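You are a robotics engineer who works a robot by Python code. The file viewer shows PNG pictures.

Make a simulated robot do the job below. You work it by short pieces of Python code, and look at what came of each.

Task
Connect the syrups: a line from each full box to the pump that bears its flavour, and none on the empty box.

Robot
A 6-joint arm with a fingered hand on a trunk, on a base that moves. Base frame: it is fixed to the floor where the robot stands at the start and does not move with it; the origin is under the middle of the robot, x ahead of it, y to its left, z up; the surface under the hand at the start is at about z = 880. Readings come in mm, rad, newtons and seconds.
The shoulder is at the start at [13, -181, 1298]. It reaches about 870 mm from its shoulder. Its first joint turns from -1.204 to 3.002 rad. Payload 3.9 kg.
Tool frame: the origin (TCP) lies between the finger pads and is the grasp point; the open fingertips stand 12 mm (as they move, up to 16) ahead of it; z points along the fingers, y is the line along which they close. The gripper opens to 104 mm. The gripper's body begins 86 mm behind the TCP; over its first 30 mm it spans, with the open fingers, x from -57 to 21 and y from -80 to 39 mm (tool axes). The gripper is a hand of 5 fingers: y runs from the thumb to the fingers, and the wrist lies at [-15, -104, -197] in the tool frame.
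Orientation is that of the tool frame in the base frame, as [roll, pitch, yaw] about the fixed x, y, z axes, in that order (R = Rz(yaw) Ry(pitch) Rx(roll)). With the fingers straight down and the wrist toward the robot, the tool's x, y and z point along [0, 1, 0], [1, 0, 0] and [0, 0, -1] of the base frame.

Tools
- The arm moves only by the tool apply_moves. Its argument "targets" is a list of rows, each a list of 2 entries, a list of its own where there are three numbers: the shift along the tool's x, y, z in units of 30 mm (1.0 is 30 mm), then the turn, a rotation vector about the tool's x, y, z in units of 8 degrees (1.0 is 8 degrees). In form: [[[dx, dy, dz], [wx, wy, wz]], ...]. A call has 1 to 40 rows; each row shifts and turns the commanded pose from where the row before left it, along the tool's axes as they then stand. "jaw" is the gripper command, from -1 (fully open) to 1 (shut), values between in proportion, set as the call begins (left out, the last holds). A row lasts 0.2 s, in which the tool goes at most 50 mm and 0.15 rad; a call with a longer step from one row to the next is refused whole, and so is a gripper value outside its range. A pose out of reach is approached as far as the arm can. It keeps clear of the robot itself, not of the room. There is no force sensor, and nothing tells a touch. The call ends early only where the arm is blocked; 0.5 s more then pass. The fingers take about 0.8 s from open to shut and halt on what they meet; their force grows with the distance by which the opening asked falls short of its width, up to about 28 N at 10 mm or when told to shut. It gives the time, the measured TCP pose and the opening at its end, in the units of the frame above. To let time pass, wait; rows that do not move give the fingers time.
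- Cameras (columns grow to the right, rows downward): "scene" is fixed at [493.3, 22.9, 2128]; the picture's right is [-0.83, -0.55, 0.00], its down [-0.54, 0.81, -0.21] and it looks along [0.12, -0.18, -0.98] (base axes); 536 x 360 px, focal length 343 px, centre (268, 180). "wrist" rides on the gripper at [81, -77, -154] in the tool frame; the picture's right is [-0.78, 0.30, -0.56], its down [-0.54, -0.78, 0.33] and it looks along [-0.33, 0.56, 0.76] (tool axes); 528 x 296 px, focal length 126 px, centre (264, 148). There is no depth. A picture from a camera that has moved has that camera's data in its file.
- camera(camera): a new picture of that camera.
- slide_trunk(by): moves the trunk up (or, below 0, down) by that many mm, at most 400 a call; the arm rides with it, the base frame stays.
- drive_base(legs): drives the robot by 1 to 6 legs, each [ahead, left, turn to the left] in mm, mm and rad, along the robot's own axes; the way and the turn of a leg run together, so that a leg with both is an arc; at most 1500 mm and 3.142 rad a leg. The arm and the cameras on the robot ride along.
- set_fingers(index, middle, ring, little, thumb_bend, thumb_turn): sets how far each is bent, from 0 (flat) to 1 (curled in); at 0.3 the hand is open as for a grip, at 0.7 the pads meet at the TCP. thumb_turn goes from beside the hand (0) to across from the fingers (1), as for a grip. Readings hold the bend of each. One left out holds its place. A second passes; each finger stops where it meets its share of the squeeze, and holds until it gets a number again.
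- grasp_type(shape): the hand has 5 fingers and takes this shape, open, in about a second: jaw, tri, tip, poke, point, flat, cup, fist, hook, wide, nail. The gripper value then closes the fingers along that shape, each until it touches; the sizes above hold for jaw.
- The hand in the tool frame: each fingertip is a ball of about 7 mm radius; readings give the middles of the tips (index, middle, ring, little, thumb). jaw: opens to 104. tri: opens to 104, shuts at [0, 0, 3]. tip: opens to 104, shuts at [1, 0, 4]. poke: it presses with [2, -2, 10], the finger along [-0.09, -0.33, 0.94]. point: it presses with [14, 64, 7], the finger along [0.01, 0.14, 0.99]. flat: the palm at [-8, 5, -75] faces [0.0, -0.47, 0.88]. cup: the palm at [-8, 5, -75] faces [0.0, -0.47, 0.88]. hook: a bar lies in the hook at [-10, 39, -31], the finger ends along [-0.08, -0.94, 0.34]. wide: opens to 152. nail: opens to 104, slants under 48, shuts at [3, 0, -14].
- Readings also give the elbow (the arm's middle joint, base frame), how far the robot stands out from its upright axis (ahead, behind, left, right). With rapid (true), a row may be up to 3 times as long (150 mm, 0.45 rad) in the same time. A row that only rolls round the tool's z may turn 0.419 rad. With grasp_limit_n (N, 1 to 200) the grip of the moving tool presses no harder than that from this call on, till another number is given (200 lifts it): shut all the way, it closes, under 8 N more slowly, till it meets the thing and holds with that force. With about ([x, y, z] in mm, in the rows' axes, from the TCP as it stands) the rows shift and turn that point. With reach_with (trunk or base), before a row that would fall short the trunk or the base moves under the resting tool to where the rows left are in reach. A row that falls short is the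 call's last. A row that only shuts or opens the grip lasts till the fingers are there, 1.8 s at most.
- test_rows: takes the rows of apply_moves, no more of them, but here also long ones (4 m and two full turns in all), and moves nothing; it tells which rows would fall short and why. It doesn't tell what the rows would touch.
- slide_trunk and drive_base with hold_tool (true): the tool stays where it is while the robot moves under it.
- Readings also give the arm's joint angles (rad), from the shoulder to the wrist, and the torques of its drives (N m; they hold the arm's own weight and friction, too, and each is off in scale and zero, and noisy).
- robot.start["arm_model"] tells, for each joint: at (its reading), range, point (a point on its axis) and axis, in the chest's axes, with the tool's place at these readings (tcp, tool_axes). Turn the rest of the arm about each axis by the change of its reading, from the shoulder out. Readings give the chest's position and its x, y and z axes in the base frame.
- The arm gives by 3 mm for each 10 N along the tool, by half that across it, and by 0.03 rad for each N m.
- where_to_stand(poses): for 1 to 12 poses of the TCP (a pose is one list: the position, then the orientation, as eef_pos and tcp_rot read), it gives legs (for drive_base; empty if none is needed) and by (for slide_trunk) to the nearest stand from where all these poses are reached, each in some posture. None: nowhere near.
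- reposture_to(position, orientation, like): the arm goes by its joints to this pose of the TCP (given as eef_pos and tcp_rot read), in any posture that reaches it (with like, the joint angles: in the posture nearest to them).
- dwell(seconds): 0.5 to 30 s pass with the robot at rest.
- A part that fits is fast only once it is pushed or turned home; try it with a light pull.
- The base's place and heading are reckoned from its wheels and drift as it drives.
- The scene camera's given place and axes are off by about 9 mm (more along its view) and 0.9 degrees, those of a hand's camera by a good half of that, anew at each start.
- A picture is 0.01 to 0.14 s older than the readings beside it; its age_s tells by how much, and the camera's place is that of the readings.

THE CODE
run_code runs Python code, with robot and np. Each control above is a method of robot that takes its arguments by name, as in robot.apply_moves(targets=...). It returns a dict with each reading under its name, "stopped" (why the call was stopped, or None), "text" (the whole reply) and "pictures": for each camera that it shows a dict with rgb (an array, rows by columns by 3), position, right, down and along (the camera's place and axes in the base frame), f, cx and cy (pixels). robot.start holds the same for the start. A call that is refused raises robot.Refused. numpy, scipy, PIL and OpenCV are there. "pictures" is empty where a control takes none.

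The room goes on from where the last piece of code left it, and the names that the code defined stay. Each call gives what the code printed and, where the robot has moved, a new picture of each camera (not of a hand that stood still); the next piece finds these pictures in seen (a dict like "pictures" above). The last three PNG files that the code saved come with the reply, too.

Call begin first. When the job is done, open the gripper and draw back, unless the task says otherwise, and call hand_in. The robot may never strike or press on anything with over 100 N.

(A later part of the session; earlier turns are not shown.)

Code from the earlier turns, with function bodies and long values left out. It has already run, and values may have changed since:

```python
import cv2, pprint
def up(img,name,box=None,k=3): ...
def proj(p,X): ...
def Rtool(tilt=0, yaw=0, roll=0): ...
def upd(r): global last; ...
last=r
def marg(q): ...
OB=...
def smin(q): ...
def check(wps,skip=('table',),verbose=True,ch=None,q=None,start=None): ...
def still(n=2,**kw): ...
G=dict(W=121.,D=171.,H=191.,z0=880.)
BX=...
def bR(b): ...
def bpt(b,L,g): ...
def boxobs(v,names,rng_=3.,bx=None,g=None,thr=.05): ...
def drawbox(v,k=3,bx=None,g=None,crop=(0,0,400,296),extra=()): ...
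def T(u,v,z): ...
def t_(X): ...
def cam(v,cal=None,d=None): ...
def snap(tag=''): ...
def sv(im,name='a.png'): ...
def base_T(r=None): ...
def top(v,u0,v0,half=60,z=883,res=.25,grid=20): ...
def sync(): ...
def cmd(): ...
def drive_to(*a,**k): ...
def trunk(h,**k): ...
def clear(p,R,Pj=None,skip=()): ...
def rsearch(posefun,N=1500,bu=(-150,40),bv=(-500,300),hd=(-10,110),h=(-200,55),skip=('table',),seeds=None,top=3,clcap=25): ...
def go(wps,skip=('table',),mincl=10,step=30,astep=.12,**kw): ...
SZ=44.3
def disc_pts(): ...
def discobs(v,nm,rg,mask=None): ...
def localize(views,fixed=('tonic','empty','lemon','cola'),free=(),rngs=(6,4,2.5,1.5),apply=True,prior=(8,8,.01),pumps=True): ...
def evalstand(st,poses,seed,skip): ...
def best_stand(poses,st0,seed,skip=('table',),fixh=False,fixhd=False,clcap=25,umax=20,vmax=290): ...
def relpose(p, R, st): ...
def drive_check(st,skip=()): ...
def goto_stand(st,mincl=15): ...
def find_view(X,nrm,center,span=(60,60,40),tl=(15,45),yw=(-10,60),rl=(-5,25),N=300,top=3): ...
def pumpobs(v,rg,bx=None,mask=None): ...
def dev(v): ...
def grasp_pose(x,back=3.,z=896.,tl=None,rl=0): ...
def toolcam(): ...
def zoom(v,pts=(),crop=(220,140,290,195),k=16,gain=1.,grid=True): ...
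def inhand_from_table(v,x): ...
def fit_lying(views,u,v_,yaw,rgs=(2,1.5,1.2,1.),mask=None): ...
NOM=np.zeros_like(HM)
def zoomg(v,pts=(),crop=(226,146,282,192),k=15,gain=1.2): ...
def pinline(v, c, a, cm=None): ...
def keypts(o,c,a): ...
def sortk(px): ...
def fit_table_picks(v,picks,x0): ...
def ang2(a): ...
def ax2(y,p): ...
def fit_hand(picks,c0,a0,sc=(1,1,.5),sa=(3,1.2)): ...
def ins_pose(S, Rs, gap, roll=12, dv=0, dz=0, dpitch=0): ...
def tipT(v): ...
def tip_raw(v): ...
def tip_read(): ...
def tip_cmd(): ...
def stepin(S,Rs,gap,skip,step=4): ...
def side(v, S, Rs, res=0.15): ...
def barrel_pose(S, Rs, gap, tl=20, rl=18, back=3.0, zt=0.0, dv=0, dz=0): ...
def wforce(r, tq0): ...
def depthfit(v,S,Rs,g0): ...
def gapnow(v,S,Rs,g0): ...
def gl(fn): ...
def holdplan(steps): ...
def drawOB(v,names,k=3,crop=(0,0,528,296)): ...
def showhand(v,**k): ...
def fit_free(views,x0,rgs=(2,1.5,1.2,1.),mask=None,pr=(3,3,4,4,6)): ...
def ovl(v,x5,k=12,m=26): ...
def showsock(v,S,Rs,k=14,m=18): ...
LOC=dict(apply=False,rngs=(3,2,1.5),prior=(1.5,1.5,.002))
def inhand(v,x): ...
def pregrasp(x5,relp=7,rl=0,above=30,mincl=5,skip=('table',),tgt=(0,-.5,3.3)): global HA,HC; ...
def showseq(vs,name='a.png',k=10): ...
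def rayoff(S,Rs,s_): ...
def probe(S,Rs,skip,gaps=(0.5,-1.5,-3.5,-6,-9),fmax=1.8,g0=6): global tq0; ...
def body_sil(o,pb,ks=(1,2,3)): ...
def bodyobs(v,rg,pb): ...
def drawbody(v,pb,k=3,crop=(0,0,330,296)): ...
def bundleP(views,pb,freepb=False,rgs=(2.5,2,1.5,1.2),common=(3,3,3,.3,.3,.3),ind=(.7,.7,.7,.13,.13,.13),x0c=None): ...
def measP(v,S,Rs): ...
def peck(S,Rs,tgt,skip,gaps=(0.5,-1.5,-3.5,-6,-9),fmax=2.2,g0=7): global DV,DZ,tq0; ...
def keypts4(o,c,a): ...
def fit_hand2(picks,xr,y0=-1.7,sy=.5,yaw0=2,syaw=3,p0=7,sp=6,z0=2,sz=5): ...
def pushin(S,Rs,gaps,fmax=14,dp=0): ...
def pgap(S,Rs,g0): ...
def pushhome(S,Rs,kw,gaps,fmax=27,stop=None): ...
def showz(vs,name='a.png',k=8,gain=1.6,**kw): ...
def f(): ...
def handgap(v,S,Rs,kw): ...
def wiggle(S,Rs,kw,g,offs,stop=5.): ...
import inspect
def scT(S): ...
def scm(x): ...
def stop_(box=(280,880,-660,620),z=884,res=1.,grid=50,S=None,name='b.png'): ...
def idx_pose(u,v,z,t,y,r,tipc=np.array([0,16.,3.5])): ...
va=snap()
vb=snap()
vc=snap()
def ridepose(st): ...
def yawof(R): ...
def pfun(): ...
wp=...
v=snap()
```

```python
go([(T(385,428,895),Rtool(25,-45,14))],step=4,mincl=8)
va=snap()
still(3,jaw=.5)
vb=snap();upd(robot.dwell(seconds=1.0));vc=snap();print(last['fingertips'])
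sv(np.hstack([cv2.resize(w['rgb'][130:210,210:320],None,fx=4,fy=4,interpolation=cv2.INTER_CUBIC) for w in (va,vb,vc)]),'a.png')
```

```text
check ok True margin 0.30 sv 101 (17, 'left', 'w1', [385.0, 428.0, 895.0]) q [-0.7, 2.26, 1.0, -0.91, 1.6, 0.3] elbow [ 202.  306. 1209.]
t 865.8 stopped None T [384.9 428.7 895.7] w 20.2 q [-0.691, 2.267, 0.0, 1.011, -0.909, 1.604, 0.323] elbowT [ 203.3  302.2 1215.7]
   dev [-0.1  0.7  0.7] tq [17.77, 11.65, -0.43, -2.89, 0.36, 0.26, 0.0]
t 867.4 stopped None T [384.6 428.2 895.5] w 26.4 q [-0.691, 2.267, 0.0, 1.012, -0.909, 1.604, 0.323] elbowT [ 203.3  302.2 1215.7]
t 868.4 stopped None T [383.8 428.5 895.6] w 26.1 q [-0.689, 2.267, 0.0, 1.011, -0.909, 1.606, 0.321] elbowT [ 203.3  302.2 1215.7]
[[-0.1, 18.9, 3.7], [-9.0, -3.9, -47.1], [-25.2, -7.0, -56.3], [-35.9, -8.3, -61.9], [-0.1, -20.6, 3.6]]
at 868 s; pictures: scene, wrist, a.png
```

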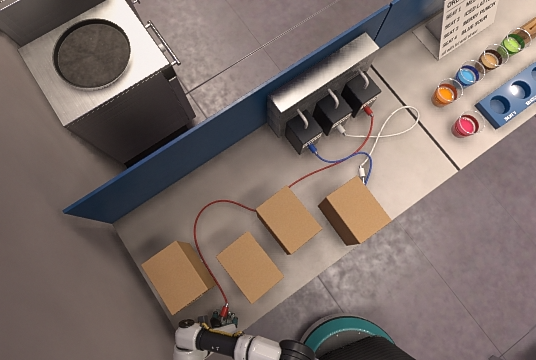

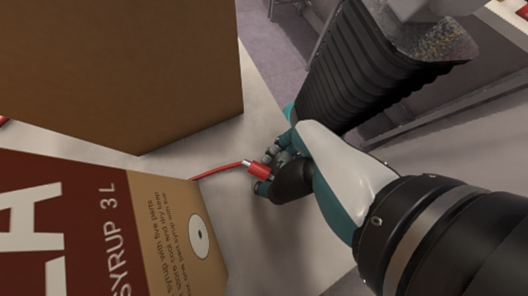

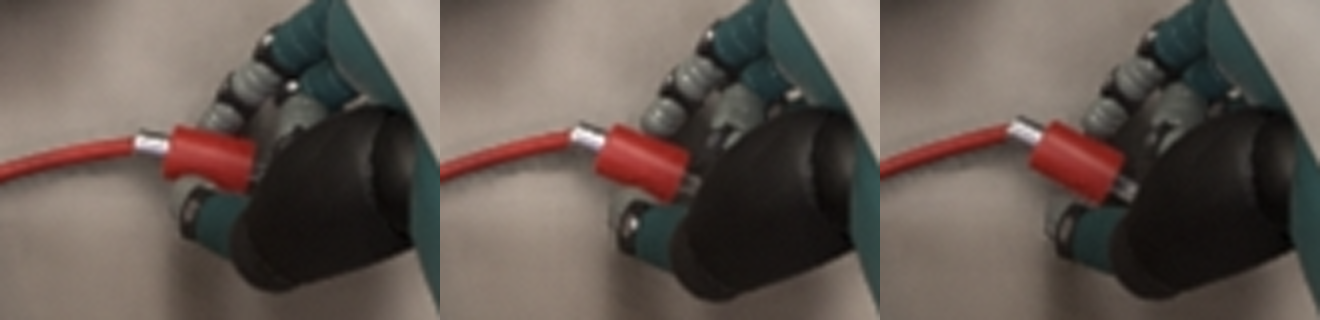

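```python
still(2,jaw=.3)
go([(T(378,425,925),Rtool(25,-42,15)),(T(370,420,980),Rtool(25,-25,15))],step=10,mincl=8)
upd(robot.dwell(seconds=2.0))
v=snap();localize([v],**LOC);sv(top(v,400,420,90,890,.2,20),'a.png')
_=stop_((280,880,-300,620),res=.9)
```

```text
t 869.5 stopped None T [385.1 428.2 899.6] w 36.6 q [-0.691, 2.271, 0.0, 1.005, -0.908, 1.611, 0.318] elbowT [ 200.4  301.9 1214.3]
check ok True margin 0.31 sv 104 (21, 'left', 'w1', [381.0, 426.0, 910.0]) q [-0.3, 2.21, 1.27, -1.22, 1.69, 0.15] elbow [ 195.  241. 1258.]
t 871.9 stopped None T [369.1 418.4 980. ] w 38.4 q [-0.295, 2.22, 0.0, 1.283, -1.208, 1.695, 0.164] elbowT [ 193.9  237.4 1260.7]
   dev [-0.9 -1.6  0. ] tq [14.06, 16.51, -0.46, -3.06, 0.38, 0.29, -0.09]
t 873.9 stopped None T [369.4 418.7 979.9] w 38.4 q [-0.297, 2.222, 0.0, 1.281, -1.206, 1.695, 0.166] elbowT [ 193.9  237.4 1260.7]
loc n 116 med 0.20 corr [0.8 1.7] yaw -0.12 {}
at 874 s; pictures: scene, wrist, a.png, b.png
```

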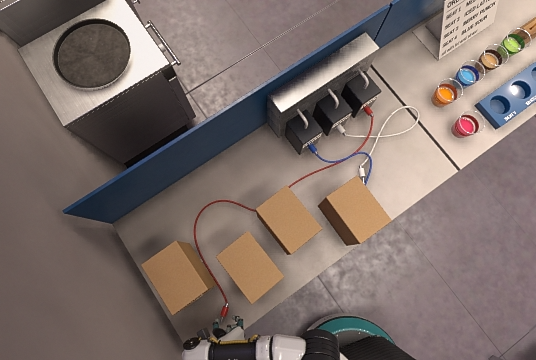

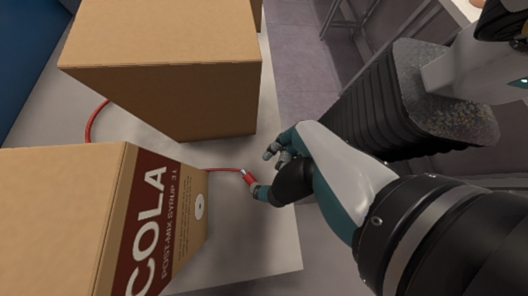

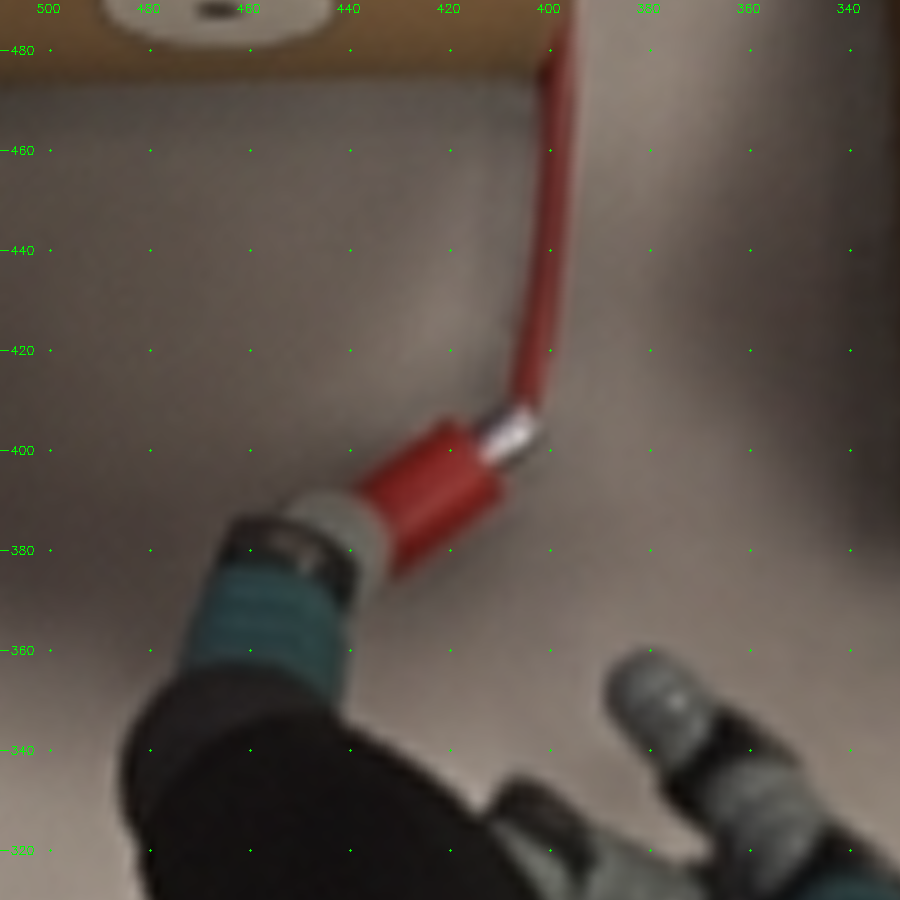

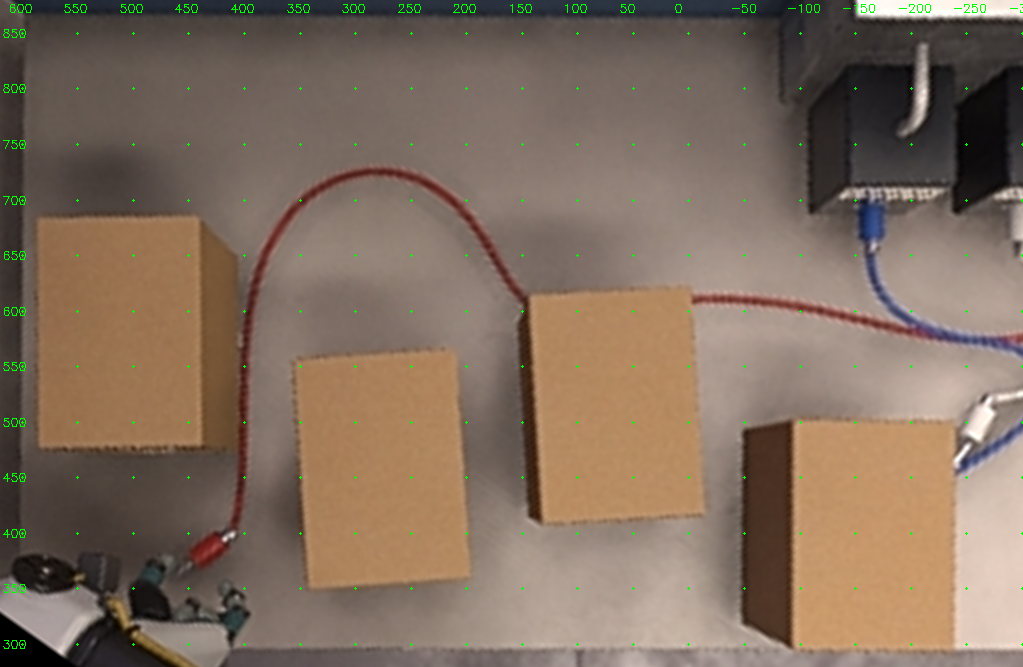

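```python
def sock(n): return bpt(BX[n],[0,0,SZ/G['H']],G),bR(BX[n])
Sc,Rsc=sock('cola');print(Sc,Rsc)
HC,HA=np.array([0,-1.2,2.]),ax2(np.radians(2),np.radians(5))
PC=[(T(390,427,893),Rtool(5,127,0)),(T(360,450,930),Rtool(5,65,8)),ins_pose(Sc,Rsc,62,12),ins_pose(Sc,Rsc,-22,12),barrel_pose(Sc,Rsc,0,tl=22,rl=15,back=4,zt=3)]
rsearch(lambda:(PC,(0,),0),N=3000,bu=(-400,0),bv=(50,290),hd=(40,110),h=(-230,0),seeds=['upF'],top=8,skip=('table','cola'))
```

```text
[476.8 463.2 924.3] [[ 1. -0.  0.]
 [ 0.  1.  0.]
 [ 0.  0.  1.]]
upF 10
    11 [-89.0, 57.0, 84.0, -76.0] [0] 0.01 51 (-5, 'empty', 'h7') [-0.66, 2.19, 1.89, -2.29, 0.67, -1.06]
    11 [-162.0, 57.0, 78.0, -155.0] [0] 0.01 50 (-5, 'empty', 'h7') [-0.26, 1.96, 1.74, -1.92, 0.75, -1.81]
    5 [-198.0, 98.0, 74.0, -152.0] [0] 0.02 45 (-7, 'empty', 'w2') [-0.25, 1.9, 1.68, -1.87, 0.71, -1.98]
    2 [-207.0, 109.0, 72.0, -168.0] [0] 0.0 45 (-8, 'empty', 'w2') [-0.18, 1.89, 1.68, -1.83, 0.73, -2.07]
    2 [-165.0, 164.0, 71.0, -88.0] [0] 0.01 29 (-5, 'empty', 'h7') [-0.49, 1.95, 1.83, -2.19, 0.61, -1.6]
    2 [-155.0, 149.0, 74.0, -79.0] [0] 0.03 23 (-5, 'empty', 'h7') [-0.5, 1.92, 1.85, -2.24, 0.65, -1.55]
    1 [-216.0, 181.0, 68.0, -103.0] [0] 0.04 30 (-7, 'empty', 'w2') [-0.4, 1.84, 1.68, -1.96, 0.59, -2.01]
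    -2 [-230.0, 109.0, 73.0, -164.0] [0] 0.04 36 (-10, 'empty', 'w2') [-0.16, 1.82, 1.6, -1.8, 0.75, -2.19]
at 874 s; pictures: none, as the robot has not moved
```

```python
def setOB():
    for k,b in BX.items():
        if k=='empty':
            for j,(a,c) in enumerate([(0,.25),(.25,.6),(.6,1)]):
                X=bpt(b,[[a,-.5,0],[a,.5,0],[c,-.5,1],[c,.5,1]],G);OB[k+('' if j==0 else str(j))]=(X.min(0).tolist(),X.max(0).tolist())
        else:
            X=bpt(b,[[0,-.5,0],[0,.5,0],[1,-.5,1],[1,.5,1]],G);OB[k]=(X.min(0).tolist(),X.max(0).tolist())
setOB()
PC=[(T(390,427,893),Rtool(5,108,0)),(T(365,450,930),Rtool(5,60,8)),ins_pose(Sc,Rsc,62,12),ins_pose(Sc,Rsc,-15,12),barrel_pose(Sc,Rsc,0,tl=22,rl=15,back=4,zt=3)]
rsearch(lambda:(PC,(0,),0),N=3000,bu=(-400,0),bv=(0,290),hd=(40,110),h=(-230,0),seeds=['upF'],top=6,skip=('table','cola'))
rsearch(lambda:(PC[1:],(0,),0),N=1500,bu=(-400,0),bv=(0,290),hd=(40,110),h=(-230,0),seeds=['upF'],top=6,skip=('table','cola'))
for g in (-10,-15,-20,-22.5): print(g,clear(*ins_pose(Sc,Rsc,g,12),None,('table','cola')))
for tl in (22,28,32): print(tl,clear(*barrel_pose(Sc,Rsc,0,tl=tl,rl=15,back=4,zt=3),None,('table','cola')))
```

```text
upF 56
    57 [-100.0, 136.0, 83.0, -33.0] [0] 0.12 50 (14, 'cola', 'h3') [-0.83, 2.19, 1.97, -2.39, 0.86, -0.63]
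    57 [-37.0, 18.0, 92.0, -143.0] [0] 0.13 48 (14, 'cola', 'h3') [-0.32, 2.08, 2.01, -2.02, 1.14, -0.99]
    56 [-192.0, 51.0, 81.0, -174.0] [0] 0.1 54 (14, 'cola', 'h3') [-0.2, 1.96, 1.68, -1.92, 0.98, -1.57]
    55 [-169.0, 59.0, 83.0, -118.0] [0] 0.1 49 (14, 'cola', 'h3') [-0.41, 1.97, 1.72, -2.04, 0.91, -1.35]
    55 [-58.0, 109.0, 87.0, -18.0] [0] 0.09 69 (14, 'cola', 'h3') [-0.98, 2.37, 1.99, -2.38, 0.86, -0.33]
    55 [-62.0, 117.0, 84.0, -63.0] [0] 0.09 49 (14, 'cola', 'h3') [-0.72, 2.24, 2.08, -2.3, 0.95, -0.61]
upF 155
    68 [-130.0, 180.0, 78.0, -151.0] [0] 0.34 66 (14, 'cola', 'h3') [-0.19, 2.08, 1.94, -1.64, 1.4, -0.72]
    68 [-170.0, 230.0, 76.0, -72.0] [0] 0.33 55 (14, 'cola', 'h3') [-0.47, 2.0, 1.85, -1.8, 1.23, -0.72]
    68 [-32.0, 196.0, 83.0, -107.0] [0] 0.29 69 (14, 'cola', 'h3') [-0.42, 2.28, 2.18, -1.6, 1.21, -0.29]
    68 [-266.0, 208.0, 71.0, -206.0] [0] 0.28 78 (14, 'cola', 'h3') [-0.05, 2.04, 1.59, -1.62, 1.4, -1.21]
    68 [-11.0, 55.0, 98.0, -103.0] [0] 0.38 87 (14, 'cola', 'h3') [-0.48, 2.18, 1.87, -1.49, 1.29, -0.38]
    68 [-64.0, 110.0, 88.0, -194.0] [0] 0.33 64 (14, 'cola', 'h3') [0.0, 2.07, 1.98, -1.54, 1.58, -0.6]
-10 (19, 'cola', 'h3')
-15 (14, 'cola', 'h3')
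-20 (9, 'cola', 'h3')
-22.5 (7, 'cola', 'h3')
22 (29, 'cola', 'h3')
28 (38, 'cola', 'h3')
32 (44, 'cola', 'h3')
at 874 s; pictures: none, as the robot has not moved
```

```python
st=best_stand(PC,(-165,70,82,-145),[-0.3,2.0,1.72,-2.0,0.95,-1.4],skip=('table','cola'))
pa,Ra=relpose(T(360,460,1130),Rtool(5,60,5),st);print(t_(pa),yawof(Ra))
check([(T(360,420,1110),Rtool(20,0,10)),(pa,Ra)],start=cmd())
```

```text
stand [  20. -131.  108. -152.] E 0.0 m 0.20 sv 75 (14, 'cola', 'h3') [-0.37, 2.08, 1.69, -1.85, 1.14, -1.07] [-0.87, 2.32, 0.86, -0.85, 1.51, 0.02]
[ 325.8  508.9 1130. ] 27.060590998181976
check ok True margin 0.01 sv 113 (-15, 'left', 'h8', [326.0, 509.0, 1130.0]) q [-0.3, 2.56, 0.99, -1.05, 1.8, -1.09] elbow [ 125.  296. 1329.]
at 874 s; pictures: none, as the robot has not moved
```

```python
for st in [(-150,40,85,-150),(-130,20,88,-150),(-100,0,90,-150),(-170,20,86,-170)]:
    E,m,sm,cl,qs=evalstand(st,PC,[-0.3,2.0,1.72,-2.0,0.95,-1.4],('table','cola'));print(st,E,round(m,2),round(sm),cl,[round(marg(q),2) for q in qs])
st=np.array([-120,10,89,-155.])
go([(T(350,410,1110),Rtool(20,0,10)),(T(330,400,1130),Rtool(10,40,5))],mincl=8)
p,R=ridepose(st);print(t_(p),yawof(R),drive_check(st))
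```

```text
(-150, 40, 85, -150) 0 0.15 25 (14, 'cola', 'h3') [np.float64(0.73), np.float64(0.21), np.float64(0.15), np.float64(0.2), np.float64(0.17)]
(-130, 20, 88, -150) 0 0.17 13 (14, 'cola', 'h3') [np.float64(0.71), np.float64(0.22), np.float64(0.17), np.float64(0.23), np.float64(0.2)]
(-100, 0, 90, -150) 0 0.15 48 (14, 'cola', 'h3') [np.float64(0.58), np.float64(0.18), np.float64(0.15), np.float64(0.22), np.float64(0.18)]
(-170, 20, 86, -170) 0 0.16 19 (14, 'cola', 'h3') [np.float64(0.79), np.float64(0.23), np.float64(0.16), np.float64(0.2), np.float64(0.18)]
check ok True margin 0.12 sv 114 (44, 'empty', 'h11', [359.0, 414.0, 1054.0]) q [0.25, 2.24, 1.48, -1.49, 1.85, -1.09] elbow [ 164.  141. 1302.]
t 876.8 stopped None T [ 330.1  399.4 1129.6] w 38.4 q [0.251, 2.251, 0.0, 1.487, -1.478, 1.843, -1.082] elbowT [ 161.1  138.4 1306.3]
   dev [ 0.1 -0.6 -0.4] tq [8.25, 15.97, -0.48, -2.95, -0.19, 0.02, -0.09]
[ 420.5  357.1 1130. ] 53.07910564952274 (67, 'empty', 'h12')
at 877 s; pictures: scene, wrist
```

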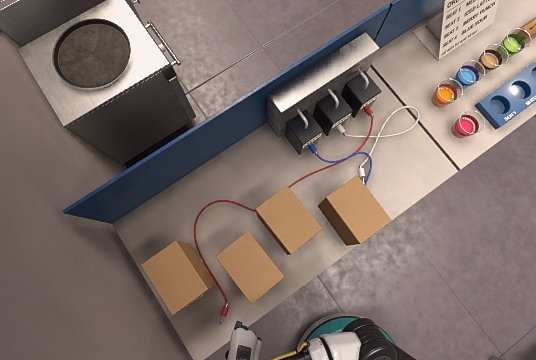

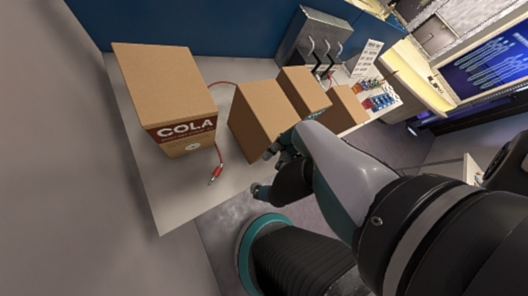

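```python
for st in [(-60,-40,95,-150),(-60,-60,95,-160),(-40,-70,98,-150),(-30,-60,97,-150),(-50,0,92,-140)]:
    E,m,sm,cl,qs=evalstand(st,PC,[-0.3,2.0,1.72,-2.0,0.95,-1.4],('table','cola'));print(st,E,round(m,2),round(sm),cl,[round(float(marg(q)),2) for q in qs],[round(smin(q)) for q in qs])
st=np.array([-40,-70,98,-150.]);p,R=ridepose(st);print(t_(p),yawof(R),drive_check(st))
```

```text
(-60, -40, 95, -150) 0 0.15 64 (14, 'cola', 'h3') [0.5, 0.16, 0.15, 0.23, 0.19] [64, 132, 119, 94, 109]
(-60, -60, 95, -160) 0 0.11 83 (14, 'cola', 'h3') [0.41, 0.12, 0.11, 0.19, 0.15] [85, 133, 112, 83, 102]
(-40, -70, 98, -150) 0 0.14 79 (14, 'cola', 'h3') [0.43, 0.15, 0.14, 0.23, 0.18] [79, 131, 113, 86, 103]
(-30, -60, 97, -150) 0 0.12 85 (14, 'cola', 'h3') [0.38, 0.12, 0.12, 0.21, 0.16] [85, 135, 119, 96, 110]
(-50, 0, 92, -140) 0 0.12 62 (14, 'cola', 'h3') [0.44, 0.12, 0.13, 0.23, 0.17] [62, 136, 132, 111, 122]
[ 439.6  357.4 1130. ] 62.07910564952275 (67, 'empty', 'h12')
at 877 s; pictures: none, as the robot has not moved
```

```python
st=np.array([-55,-45,97,-155.])
goto_stand(st);trunk(-155);sync()
upd(robot.grasp_type(shape='tri'));sync()
v=snap();localize([v]);sync();print(base_T())
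go([(T(380,450,1130),Rtool(5,90,0)),(T(380,440,1000),Rtool(5,108,0))],jaw=.3)
v=snap();localize([v],**LOC);x=fit_lying([v],390,427,127,mask=NOM,rgs=(4,3,2,1.5,1.2))
sv(top(v,390,430,70,890,.16,10),'a.png')
```

```text
drive clearance (67, 'empty', 'h12')
t 881.0 stopped None T [ 427.4  375.8 1130.8] w 38.4 q [0.253, 2.25, 0.0, 1.487, -1.48, 1.845, -1.082] elbowT [ 366.9   72.7 1305.6]
base [-64.6 -49.3  97.2]
t 882.2 stopped None T [ 427.6  377.5 1165.3] w 38.4 q [0.155, 2.278, 0.0, 1.454, -1.449, 1.806, -1.084] elbowT [ 359.    72.7 1351.4]
t 883.1 stopped None T [ 427.2  376.9 1166.3] w 95.9 q [0.157, 2.278, 0.0, 1.456, -1.449, 1.806, -1.084] elbowT [ 359.    72.7 1351.4]
loc n 104 med 0.26 corr [1.5 1.2] yaw 0.18 {}
(-61.726390288305595, -49.68455063818567, 97.22059786434723)
check ok True margin 0.14 sv 73 (38, 'cola', 'h0', [380.0, 440.0, 1000.0]) q [-0.03, 2.08, 1.77, -1.76, 1.3, -1.38] elbow [ 397.  108. 1291.]
t 885.7 stopped None T [ 378.9  441.3 1000.8] w 36.0 q [-0.026, 2.101, 0.0, 1.775, -1.752, 1.297, -1.37] elbowT [ 391.6  109.1 1295.9]
   dev [-1.1  1.3  0.8] tq [11.14, 16.82, -0.5, -2.59, -0.14, -0.08, 0.07]
loc n 84 med 0.11 corr [ 0.5 -1.2] yaw -0.16 {}
plug [389.8 426.5 126.4] n 25 med 0.06
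at 886 s; pictures: scene, wrist, a.png
```

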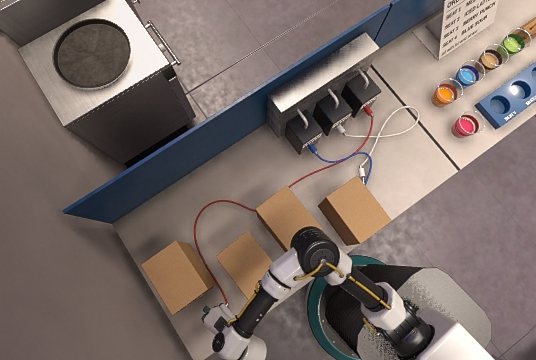

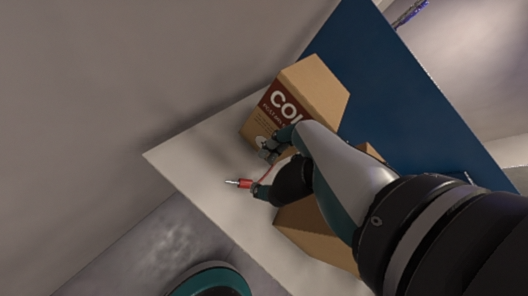

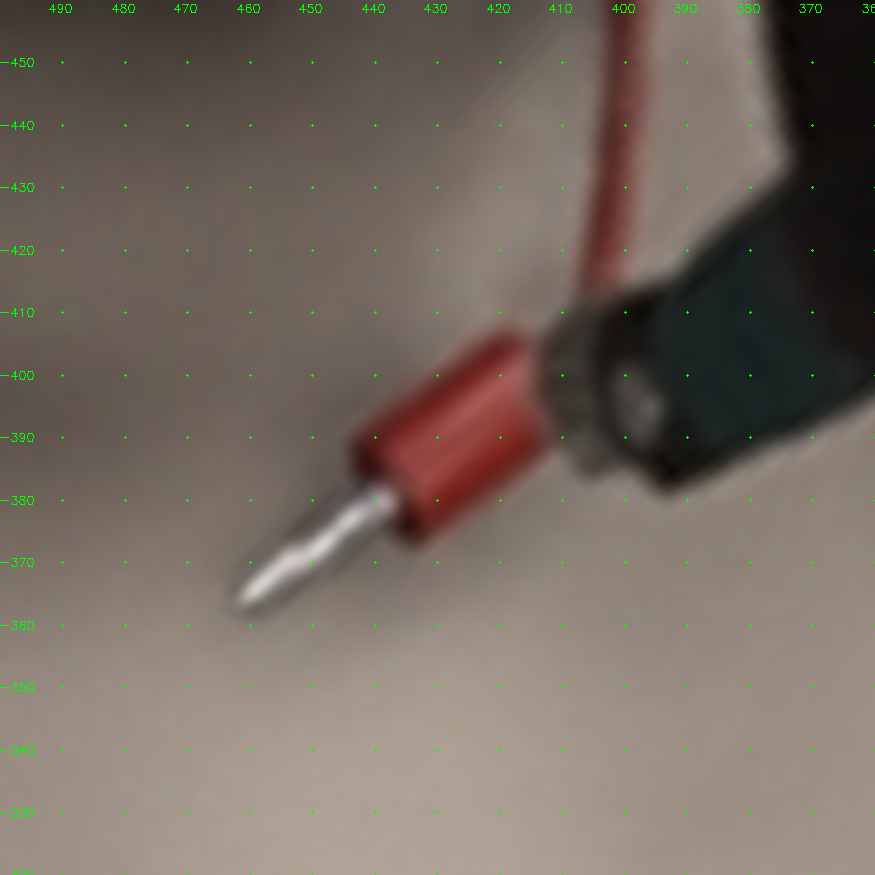

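```python
for y in (108,114,120,126):
    for t in (5,2):
        print(y,t,end=' ');check([(T(389.8,426.5,930),Rtool(t,y,0)),(T(389.8,426.5,893),Rtool(t,y,0))],start=cmd())
```

```text
108 5 check ok True margin 0.53 sv 30 (28, 'cola', 'h0', [390.0, 426.0, 930.0]) q [-0.2, 1.93, 1.82, -2.0, 1.23, -1.21] elbow [ 417.  123. 1236.]
108 2 check ok True margin 0.51 sv 54 (29, 'cola', 'h0', [390.0, 426.0, 930.0]) q [-0.28, 2.04, 1.79, -1.91, 1.17, -1.21] elbow [ 400.  142. 1259.]
114 5 check ok False margin 0.56 sv 0 (8, 'tonic', 'elbow', [390.0, 426.0, 930.0]) q [-0.02, 1.71, 1.85, -2.14, 1.36, -1.42] elbow [ 438.   96. 1174.]
114 2 check ok True margin 0.53 sv 27 (26, 'cola', 'h0', [390.0, 426.0, 930.0]) q [-0.18, 1.91, 1.82, -2.01, 1.22, -1.35] elbow [ 419.  120. 1231.]
120 5 check ok False margin 0.57 sv 3 (-59, 'tonic', 'elbow', [390.0, 426.0, 912.0]) q [-0.05, 1.75, 1.86, -2.09, 1.26, -1.49] elbow [ 440.   92. 1097.]
120 2 check ok False margin 0.54 sv 5 (3, 'tonic', 'elbow', [390.0, 426.0, 930.0]) q [-0.05, 1.74, 1.84, -2.11, 1.3, -1.53] elbow [ 440.   93. 1161.]
126 5 check ok False margin 0.50 sv 0 (-25, 'tonic', 'elbow', [390.0, 426.0, 912.0]) q [0.09, 1.56, 1.84, -2.21, 1.37, -1.71] elbow [ 438.   97. 1176.]
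126 2 check ok False margin 0.48 sv 13 (-28, 'tonic', 'elbow', [390.0, 426.0, 893.0]) q [-0.1, 1.82, 1.84, -2.05, 1.18, -1.57] elbow [ 441.   91. 1113.]
at 886 s; pictures: none, as the robot has not moved
```

```python
dv_=dev(v)[0];print(dv_)
Rg=Rtool(4,106,0)
go([(T(389.8-dv_[0],426.5-dv_[1],925),Rg),(T(389.8-dv_[0],426.5-dv_[1],894),Rg)],step=12)
va=snap()
still(4,jaw=.72);vb=snap();print(last['fingertips'])
go([(T(375,436,895),Rtool(4,100,0)),(T(360,438,895),Rtool(4,95,0))],step=6)
vc=snap();print(last['fingertips'])
still(3,jaw=.36);upd(robot.dwell(seconds=1.5));vd=snap()
sv(np.hstack([cv2.resize(w['rgb'][130:210,210:300],None,fx=4,fy=4,interpolation=cv2.INTER_CUBIC) for w in (va,vb,vc,vd)]),'a.png')
```

```text
[ 0.3 -0.2 -0. ]
check ok True margin 0.52 sv 49 (30, 'cola', 'h0', [389.0, 427.0, 925.0]) q [-0.26, 2.01, 1.8, -1.94, 1.19, -1.17] elbow [ 404.  137. 1255.]
t 888.2 stopped None T [389.9 428.5 894.1] w 36.0 q [-0.265, 2.03, 0.0, 1.81, -1.929, 1.19, -1.148] elbowT [ 400.4  139.3 1260.1]
   dev [0.4 1.8 0.1] tq [13.46, 15.66, -0.42, -1.59, -0.34, 0.21, -0.05]
t 890.1 stopped None T [390.1 428.4 894.6] w 17.7 q [-0.264, 2.028, 0.0, 1.81, -1.929, 1.19, -1.148] elbowT [ 400.4  139.3 1260.1]
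[[8.7, 12.7, 4.2], [-9.1, 15.1, 3.8], [-25.1, -6.0, -63.6], [-36.5, -5.9, -70.0], [0.2, -17.6, 3.0]]
check ok True margin 0.25 sv 76 (38, 'cola', 'h0', [382.0, 431.0, 894.0]) q [-0.47, 2.32, 1.74, -1.67, 1.09, -0.92] elbow [ 340.  199. 1304.]
t 891.9 stopped None T [358.9 438.7 894.8] w 17.4 q [-0.471, 2.334, 0.0, 1.745, -1.66, 1.089, -0.906] elbowT [ 336.2  195.8 1308. ]
   dev [-1.1  0.7 -0.2] tq [16.65, 11.8, -0.45, -2.45, -0.3, 0.28, -0.06]
[[8.9, 11.7, 4.3], [-9.1, 15.1, 3.8], [-25.3, -6.0, -60.7], [-36.9, -6.4, -67.1], [0.2, -18.2, 2.6]]
t 893.2 stopped None T [358.9 438.7 895. ] w 33.7 q [-0.469, 2.332, 0.0, 1.745, -1.66, 1.089, -0.908] elbowT [ 336.2  195.8 1308. ]
t 894.7 stopped None T [358.9 438.7 894.9] w 33.7 q [-0.469, 2.332, 0.0, 1.745, -1.66, 1.089, -0.908] elbowT [ 336.2  195.8 1308. ]
at 895 s; pictures: scene, wrist, a.png
```

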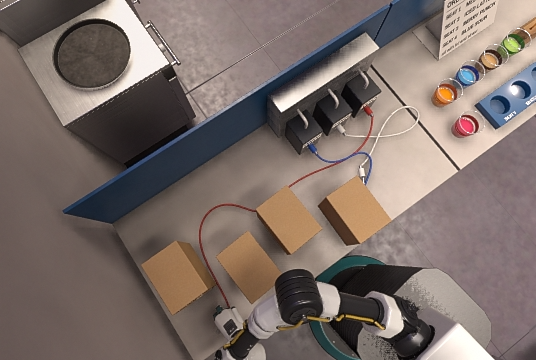

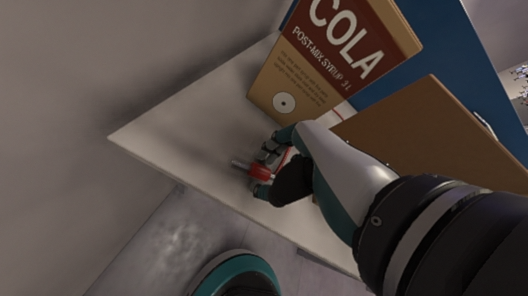

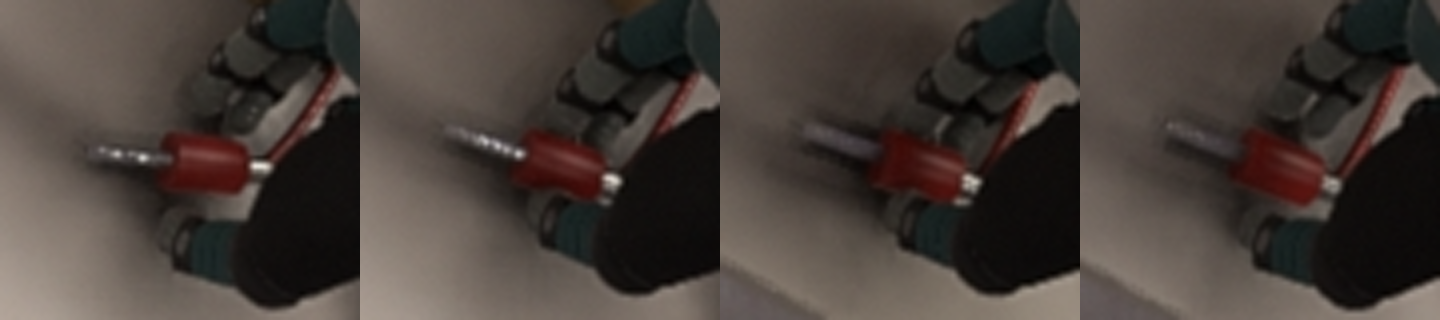

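```python
localize([vd],**LOC);x5=fit_free([vd],[359,440,890,97,0],pr=(3,3,.3,4,.5),rgs=(3,2,1.5,1.2))
x7,im=pregrasp(x5,5,above=14,tgt=(0,-.8,3.0));sv(im,'a.png')
```

```text
loc n 63 med 0.17 corr [ 1.1 -0.6] yaw -0.04 {}
plug3d [358.8 438.9 890.  100.7  -0. ] n 25 med 0.13
check ok True margin 0.29 sv 96 (47, 'empty', 'h2', [359.0, 439.0, 907.0]) q [-0.38, 2.24, 1.78, -1.76, 1.1, -0.99] elbow [ 356.  177. 1301.]
t 895.4 stopped None T [357.9 440.6 908.3] w 33.7 q [-0.387, 2.274, 0.0, 1.798, -1.745, 1.093, -0.97] elbowT [ 347.   177.4 1306.1]
   dev [-0.9  1.7  1.3] tq [14.04, 13.7, -0.45, -2.44, -0.17, 0.14, -0.05]
loc n 65 med 0.11 corr [ 1.1 -2.7] yaw -0.09 {}
plug3d [358.4 439.7 889.9 101.8  -0. ] n 24 med 0.25
check ok True margin 0.30 sv 99 (50, 'empty', 'h2', [358.0, 441.0, 894.0]) q [-0.43, 2.26, 1.78, -1.77, 1.05, -0.98] elbow [ 353.  185. 1299.]
t 896.3 stopped None T [356.6 441.3 893.6] w 33.7 q [-0.431, 2.285, 0.0, 1.791, -1.765, 1.047, -0.962] elbowT [ 346.4  185.8 1301.5]
   dev [-1.3 -0.1 -0.4] tq [14.58, 13.28, -0.35, -2.6, -0.16, 0.15, 0.06]
loc n 60 med 0.16 corr [ 0.9 -1.8] yaw -0.06 {}
plug3d [358.6 439.3 889.8 101.4  -0. ] n 26 med 0.19
in hand before closing [-1.5 -0.8  3.5] [1.2 5.1] (array([ 1.2, -0.8, -0.5]), array([ 0.1, -0.3, -0.1]))
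t 896.8 stopped None T [357.9 442.3 893.5] w 33.7 q [-0.424, 2.278, 0.0, 1.794, -1.77, 1.052, -0.963] elbowT [ 352.3  186.3 1303.9]
   dev [-0.3  2.2  0.1] tq [15.55, 12.66, -0.46, -2.19, -0.31, 0.28, -0.01]
at 897 s; pictures: scene, wrist, a.png
```

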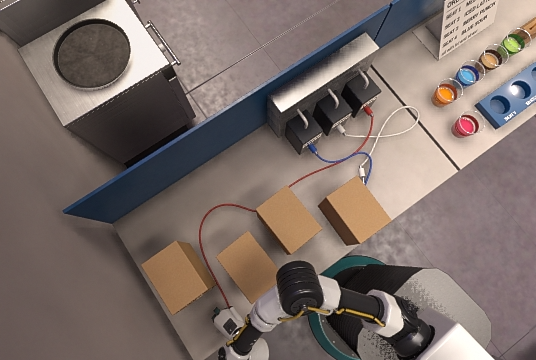

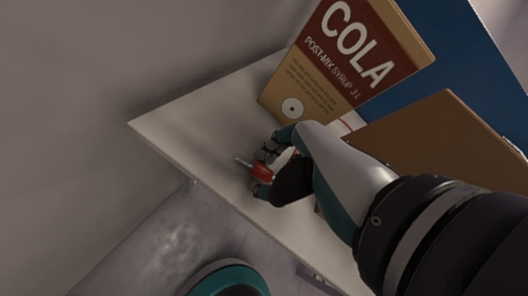

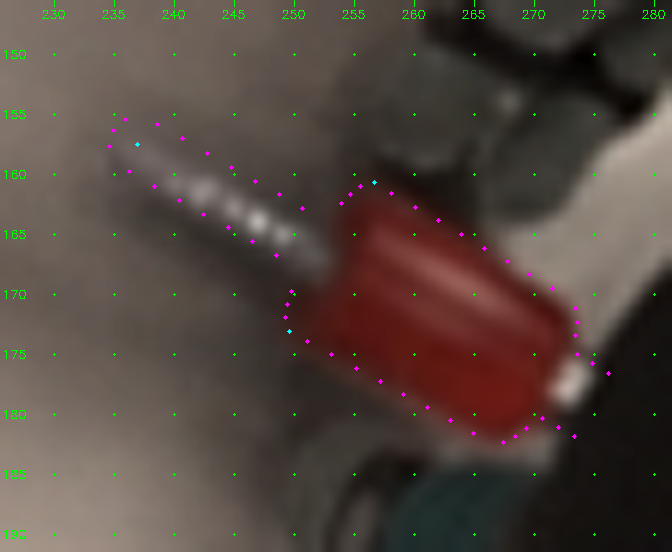

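```python
still(4,jaw=.82);va=snap();print(last['fingertips'])
go([(T(352,448,905),Rtool(5,98,2)),(T(330,470,920),Rtool(5,85,8)),(T(330,465,928),Rtool(5,55,14))],step=8,astep=.08)
vb=snap();print(last['fingertips'])
sv(np.hstack([showhand(w,k=10,crop=(226,142,286,190)) for w in (va,vb)]),'a.png')
_=stop_((280,880,-300,620),res=.9)
```

```text
t 898.5 stopped None T [357.7 441.8 893. ] w 16.0 q [-0.426, 2.276, 0.0, 1.796, -1.772, 1.054, -0.96] elbowT [ 352.3  186.3 1303.9]
[[8.8, 14.2, 2.4], [-7.9, 14.9, 4.5], [-24.8, -6.2, -63.5], [-36.1, -7.6, -70.3], [-0.4, -14.6, 2.0]]
check ok True margin 0.15 sv 105 (38, 'left', 'h8', [330.0, 469.0, 922.0]) q [-0.54, 2.4, 1.47, -1.08, 1.21, -0.7] elbow [ 316.  219. 1310.]
t 901.9 stopped None T [329.5 465.6 929. ] w 16.1 q [-0.529, 2.412, 0.0, 1.484, -1.08, 1.21, -0.688] elbowT [ 315.   217.6 1313.8]
   dev [-0.5  0.6  1. ] tq [17.29, 12.05, -0.35, -3.37, 0.3, 0.24, -0.05]
[[9.1, 14.5, 4.2], [-7.9, 14.9, 4.5], [-25.7, -4.1, -65.9], [-36.9, -5.9, -69.8], [-0.4, -14.6, 2.0]]
at 902 s; pictures: scene, wrist, a.png, b.png
```

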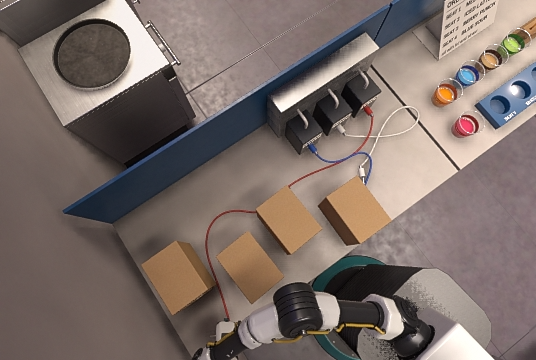

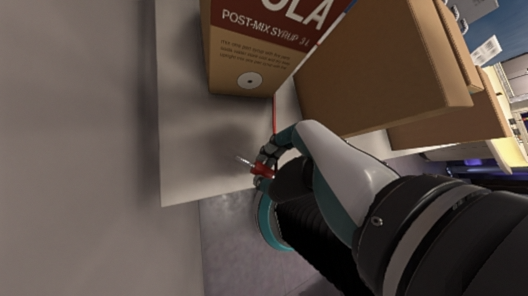

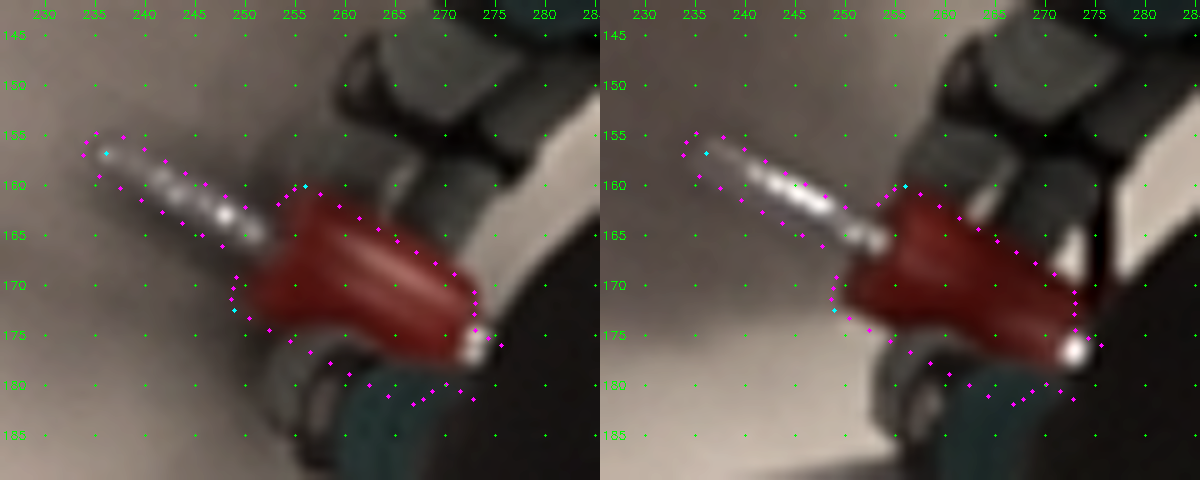

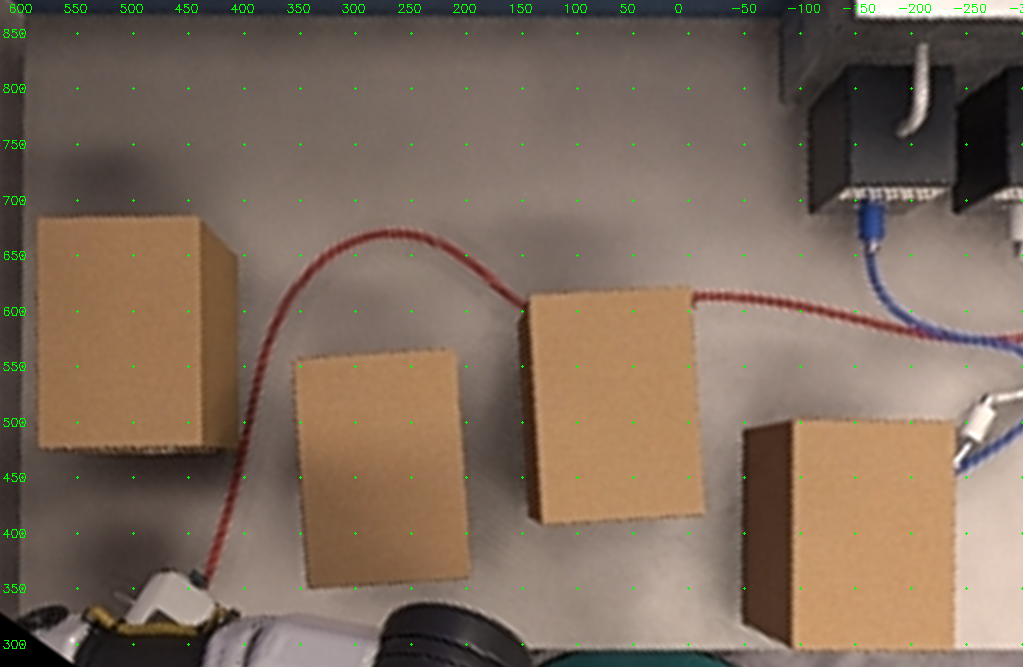

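```python
RL=12
go([(T(340,455,928),Rtool(5,28,14))],step=8,astep=.07)
vb=snap();print(last['fingertips'])
go([ins_pose(Sc,Rsc,75,RL)],step=8,astep=.07)
vc=snap();print(last['fingertips'])
sv(np.hstack([showhand(w,k=10,crop=(226,142,286,190)) for w in (vb,vc)]),'a.png')
_=stop_((280,880,-300,620),res=.9)
```

```text
check ok True margin 0.17 sv 130 (44, 'left', 'h8', [332.0, 463.0, 928.0]) q [-0.59, 2.39, 1.37, -0.93, 1.34, -0.38] elbow [ 319.  226. 1298.]
t 903.7 stopped None T [339.9 457.3 929.5] w 16.1 q [-0.581, 2.4, 0.0, 1.389, -0.925, 1.337, -0.361] elbowT [ 315.3  225.4 1304.8]
   dev [-0.1  2.3  1.5] tq [17.65, 11.75, -0.48, -3.28, 0.46, 0.4, 0.05]
[[9.1, 14.5, 4.2], [-7.9, 14.9, 4.5], [-25.7, -4.1, -65.9], [-36.9, -5.9, -69.8], [-0.4, -14.6, 2.0]]
check ok True margin 0.17 sv 120 (41, 'left', 'w1', [357.0, 461.0, 927.0]) q [-0.72, 2.39, 1.16, -0.72, 1.47, -0.13] elbow [ 315.  246. 1275.]
t 905.5 stopped None T [354.8 463.2 927. ] w 16.1 q [-0.705, 2.4, 0.0, 1.182, -0.714, 1.473, -0.117] elbowT [ 315.2  243.9 1282.1]
   dev [-2.1  2.5 -0.1] tq [18.94, 11.53, -0.4, -3.51, 0.6, 0.49, -0.04]
[[9.1, 14.5, 4.2], [-7.9, 14.9, 4.5], [-25.7, -4.1, -65.9], [-36.9, -5.9, -69.8], [-0.4, -14.6, 2.0]]
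at 907 s; pictures: scene, wrist, a.png, b.png
```

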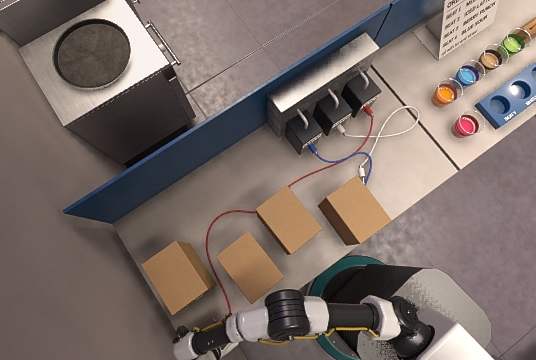

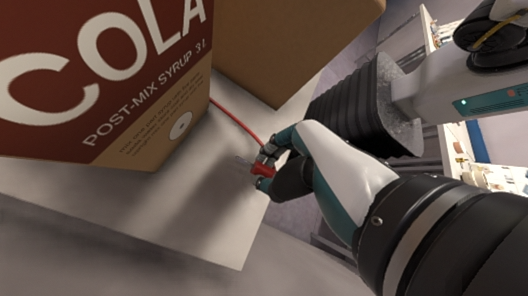

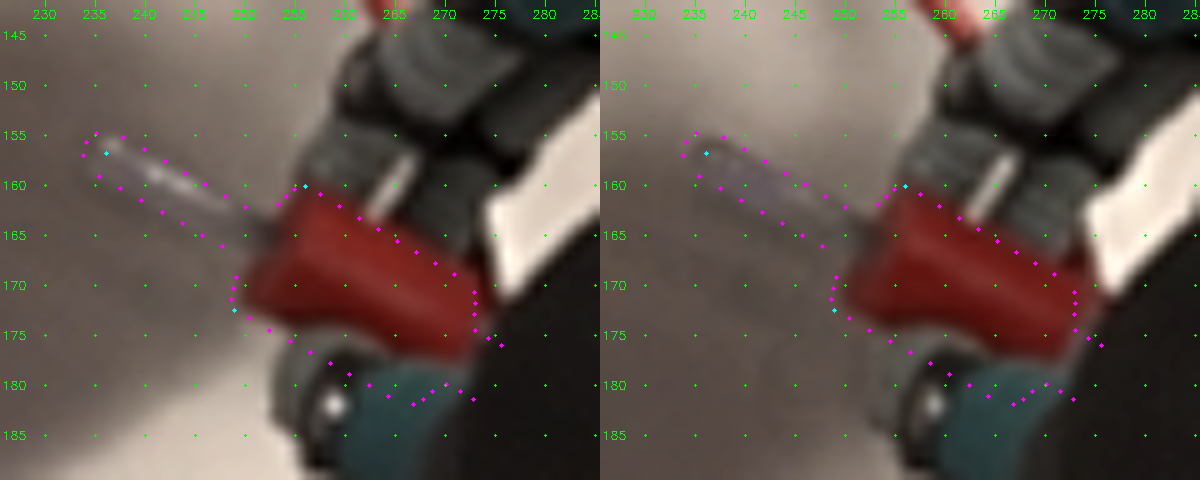

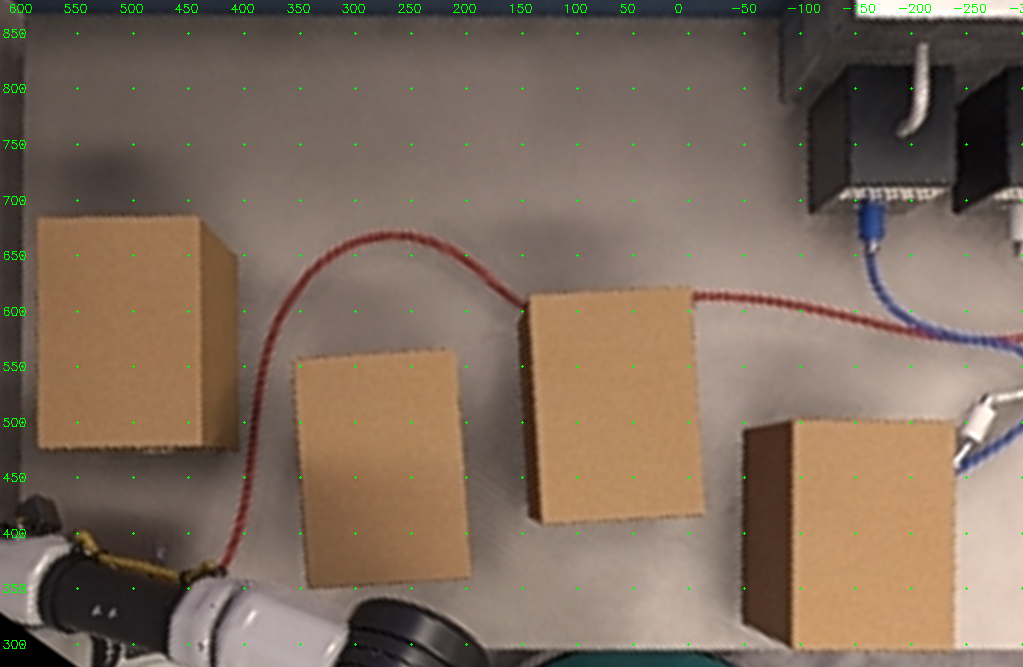

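```python
def bundleB(views,nm,rgs=(3,2,1.5,1.2),common=(3,3,3,.3,.3,.3),ind=(.7,.7,.7,.13,.13,.13),x0c=None,others=(),quiet=False):
    n=len(views);x=np.zeros(6+6*n);sc_=np.array([1,1,1,.01,.01,.01]);xc=np.zeros(6) if x0c is None else np.array(x0c);x[:6]=xc
    ds=lambda x:[(x[:6]+x[6+6*i:12+6*i])*sc_ for i in range(n)]
    for rg in rgs:
        for v,d_ in zip(views,ds(x)): v['d']=d_
        ob=[boxobs(v,[nm]+list(others),rg)+discobs(v,nm,min(rg,2)) for v in views]
        def one(v,o,d_):
            c_=cam(v,None,d_);return np.concatenate([np.zeros(0)]+[((proj(c_,bpt(BX[k],L,G))-e)*nn).sum(1) for k,L,e,nn in o if len(L)])
        for it in range(3):
            H=np.diag(1/np.r_[common,np.tile(ind,n)]**2);g_=H@(x-np.r_[xc,np.zeros(len(x)-6)]);allr=[]
            for i,(v,o,d_) in enumerate(zip(views,ob,ds(x))):
                r0=one(v,o,d_);allr.append(r0)
                if not len(r0): continue
                J=np.zeros((len(r0),len(x)))
                for k in range(6): e=np.zeros(6);e[k]=.02;J[:,k]=J[:,6+6*i+k]=(one(v,o,d_+e*sc_)-r0)/.02
                w=1/(.35**2+r0**2);H+=J.T@(J*w[:,None]);g_+=J.T@(w*r0)
            x=x-np.linalg.solve(H,g_)
    for v,d_,o in zip(views,ds(x),ob): v['d']=d_;v['ob']=o
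    rr=np.concatenate(allr)
    if not quiet: print('n',[len(r) for r in allr],'med %.2f'%np.median(np.abs(rr)),'common',x[:6].round(2).tolist(),'sd',np.sqrt(np.diag(np.linalg.inv(H))[:6]).round(2).tolist())
    return x[:6]
vs=[vc]
for g in (58,42):
    go([ins_pose(Sc,Rsc,g,RL)],step=8,skip=('table','cola'));vs.append(snap())
XCB=bundleB(vs,'cola')
for w in vs: print(w['d'][:3],np.degrees(w['d'][3:]).round(2).tolist(),Rsc.T@(tipT(w)[0]-Sc))
sv(np.hstack([showsock(w,Sc,Rsc,k=10,m=20) for w in vs]),'a.png')
sv(showhand(vs[-1],k=20,crop=(230,146,280,186)),'b.png')
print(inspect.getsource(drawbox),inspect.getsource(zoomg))
```

```text
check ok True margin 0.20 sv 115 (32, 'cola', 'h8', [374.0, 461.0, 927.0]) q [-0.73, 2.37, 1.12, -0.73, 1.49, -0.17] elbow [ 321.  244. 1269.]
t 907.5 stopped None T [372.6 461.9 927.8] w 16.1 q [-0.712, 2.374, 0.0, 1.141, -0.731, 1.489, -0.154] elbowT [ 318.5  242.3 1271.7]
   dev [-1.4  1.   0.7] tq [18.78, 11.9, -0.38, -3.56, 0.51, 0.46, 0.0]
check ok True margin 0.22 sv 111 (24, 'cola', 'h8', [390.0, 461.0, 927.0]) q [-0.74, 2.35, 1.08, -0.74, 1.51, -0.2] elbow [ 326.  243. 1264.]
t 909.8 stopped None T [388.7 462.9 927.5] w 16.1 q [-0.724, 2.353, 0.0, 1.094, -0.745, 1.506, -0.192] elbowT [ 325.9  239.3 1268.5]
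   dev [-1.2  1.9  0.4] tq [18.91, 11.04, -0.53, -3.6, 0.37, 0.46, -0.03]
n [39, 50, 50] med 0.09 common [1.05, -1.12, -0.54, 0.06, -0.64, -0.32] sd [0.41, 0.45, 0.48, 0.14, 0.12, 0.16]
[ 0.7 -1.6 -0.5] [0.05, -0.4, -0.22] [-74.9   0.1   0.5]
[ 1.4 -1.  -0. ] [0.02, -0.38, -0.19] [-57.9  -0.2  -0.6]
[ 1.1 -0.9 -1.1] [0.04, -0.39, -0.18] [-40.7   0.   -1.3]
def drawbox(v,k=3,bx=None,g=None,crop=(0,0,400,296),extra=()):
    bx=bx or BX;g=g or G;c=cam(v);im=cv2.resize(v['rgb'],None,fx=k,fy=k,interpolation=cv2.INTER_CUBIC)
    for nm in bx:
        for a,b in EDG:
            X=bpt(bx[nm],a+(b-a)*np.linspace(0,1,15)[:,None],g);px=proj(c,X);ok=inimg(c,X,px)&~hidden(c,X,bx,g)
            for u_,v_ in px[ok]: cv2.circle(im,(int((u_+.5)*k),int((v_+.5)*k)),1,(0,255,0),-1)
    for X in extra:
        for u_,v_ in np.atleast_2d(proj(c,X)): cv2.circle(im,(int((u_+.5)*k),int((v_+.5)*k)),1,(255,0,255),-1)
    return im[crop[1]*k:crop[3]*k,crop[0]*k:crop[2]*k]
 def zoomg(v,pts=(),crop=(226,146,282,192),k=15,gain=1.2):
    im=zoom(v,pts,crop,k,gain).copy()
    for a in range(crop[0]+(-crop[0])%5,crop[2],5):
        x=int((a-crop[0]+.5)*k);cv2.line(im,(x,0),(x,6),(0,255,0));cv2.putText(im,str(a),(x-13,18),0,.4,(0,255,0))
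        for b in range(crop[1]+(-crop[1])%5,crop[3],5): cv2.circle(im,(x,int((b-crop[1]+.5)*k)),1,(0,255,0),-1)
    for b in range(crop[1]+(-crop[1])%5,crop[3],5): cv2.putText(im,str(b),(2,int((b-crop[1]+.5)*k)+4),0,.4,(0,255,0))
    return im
at 911 s; pictures: scene, wrist, a.png, b.png
```

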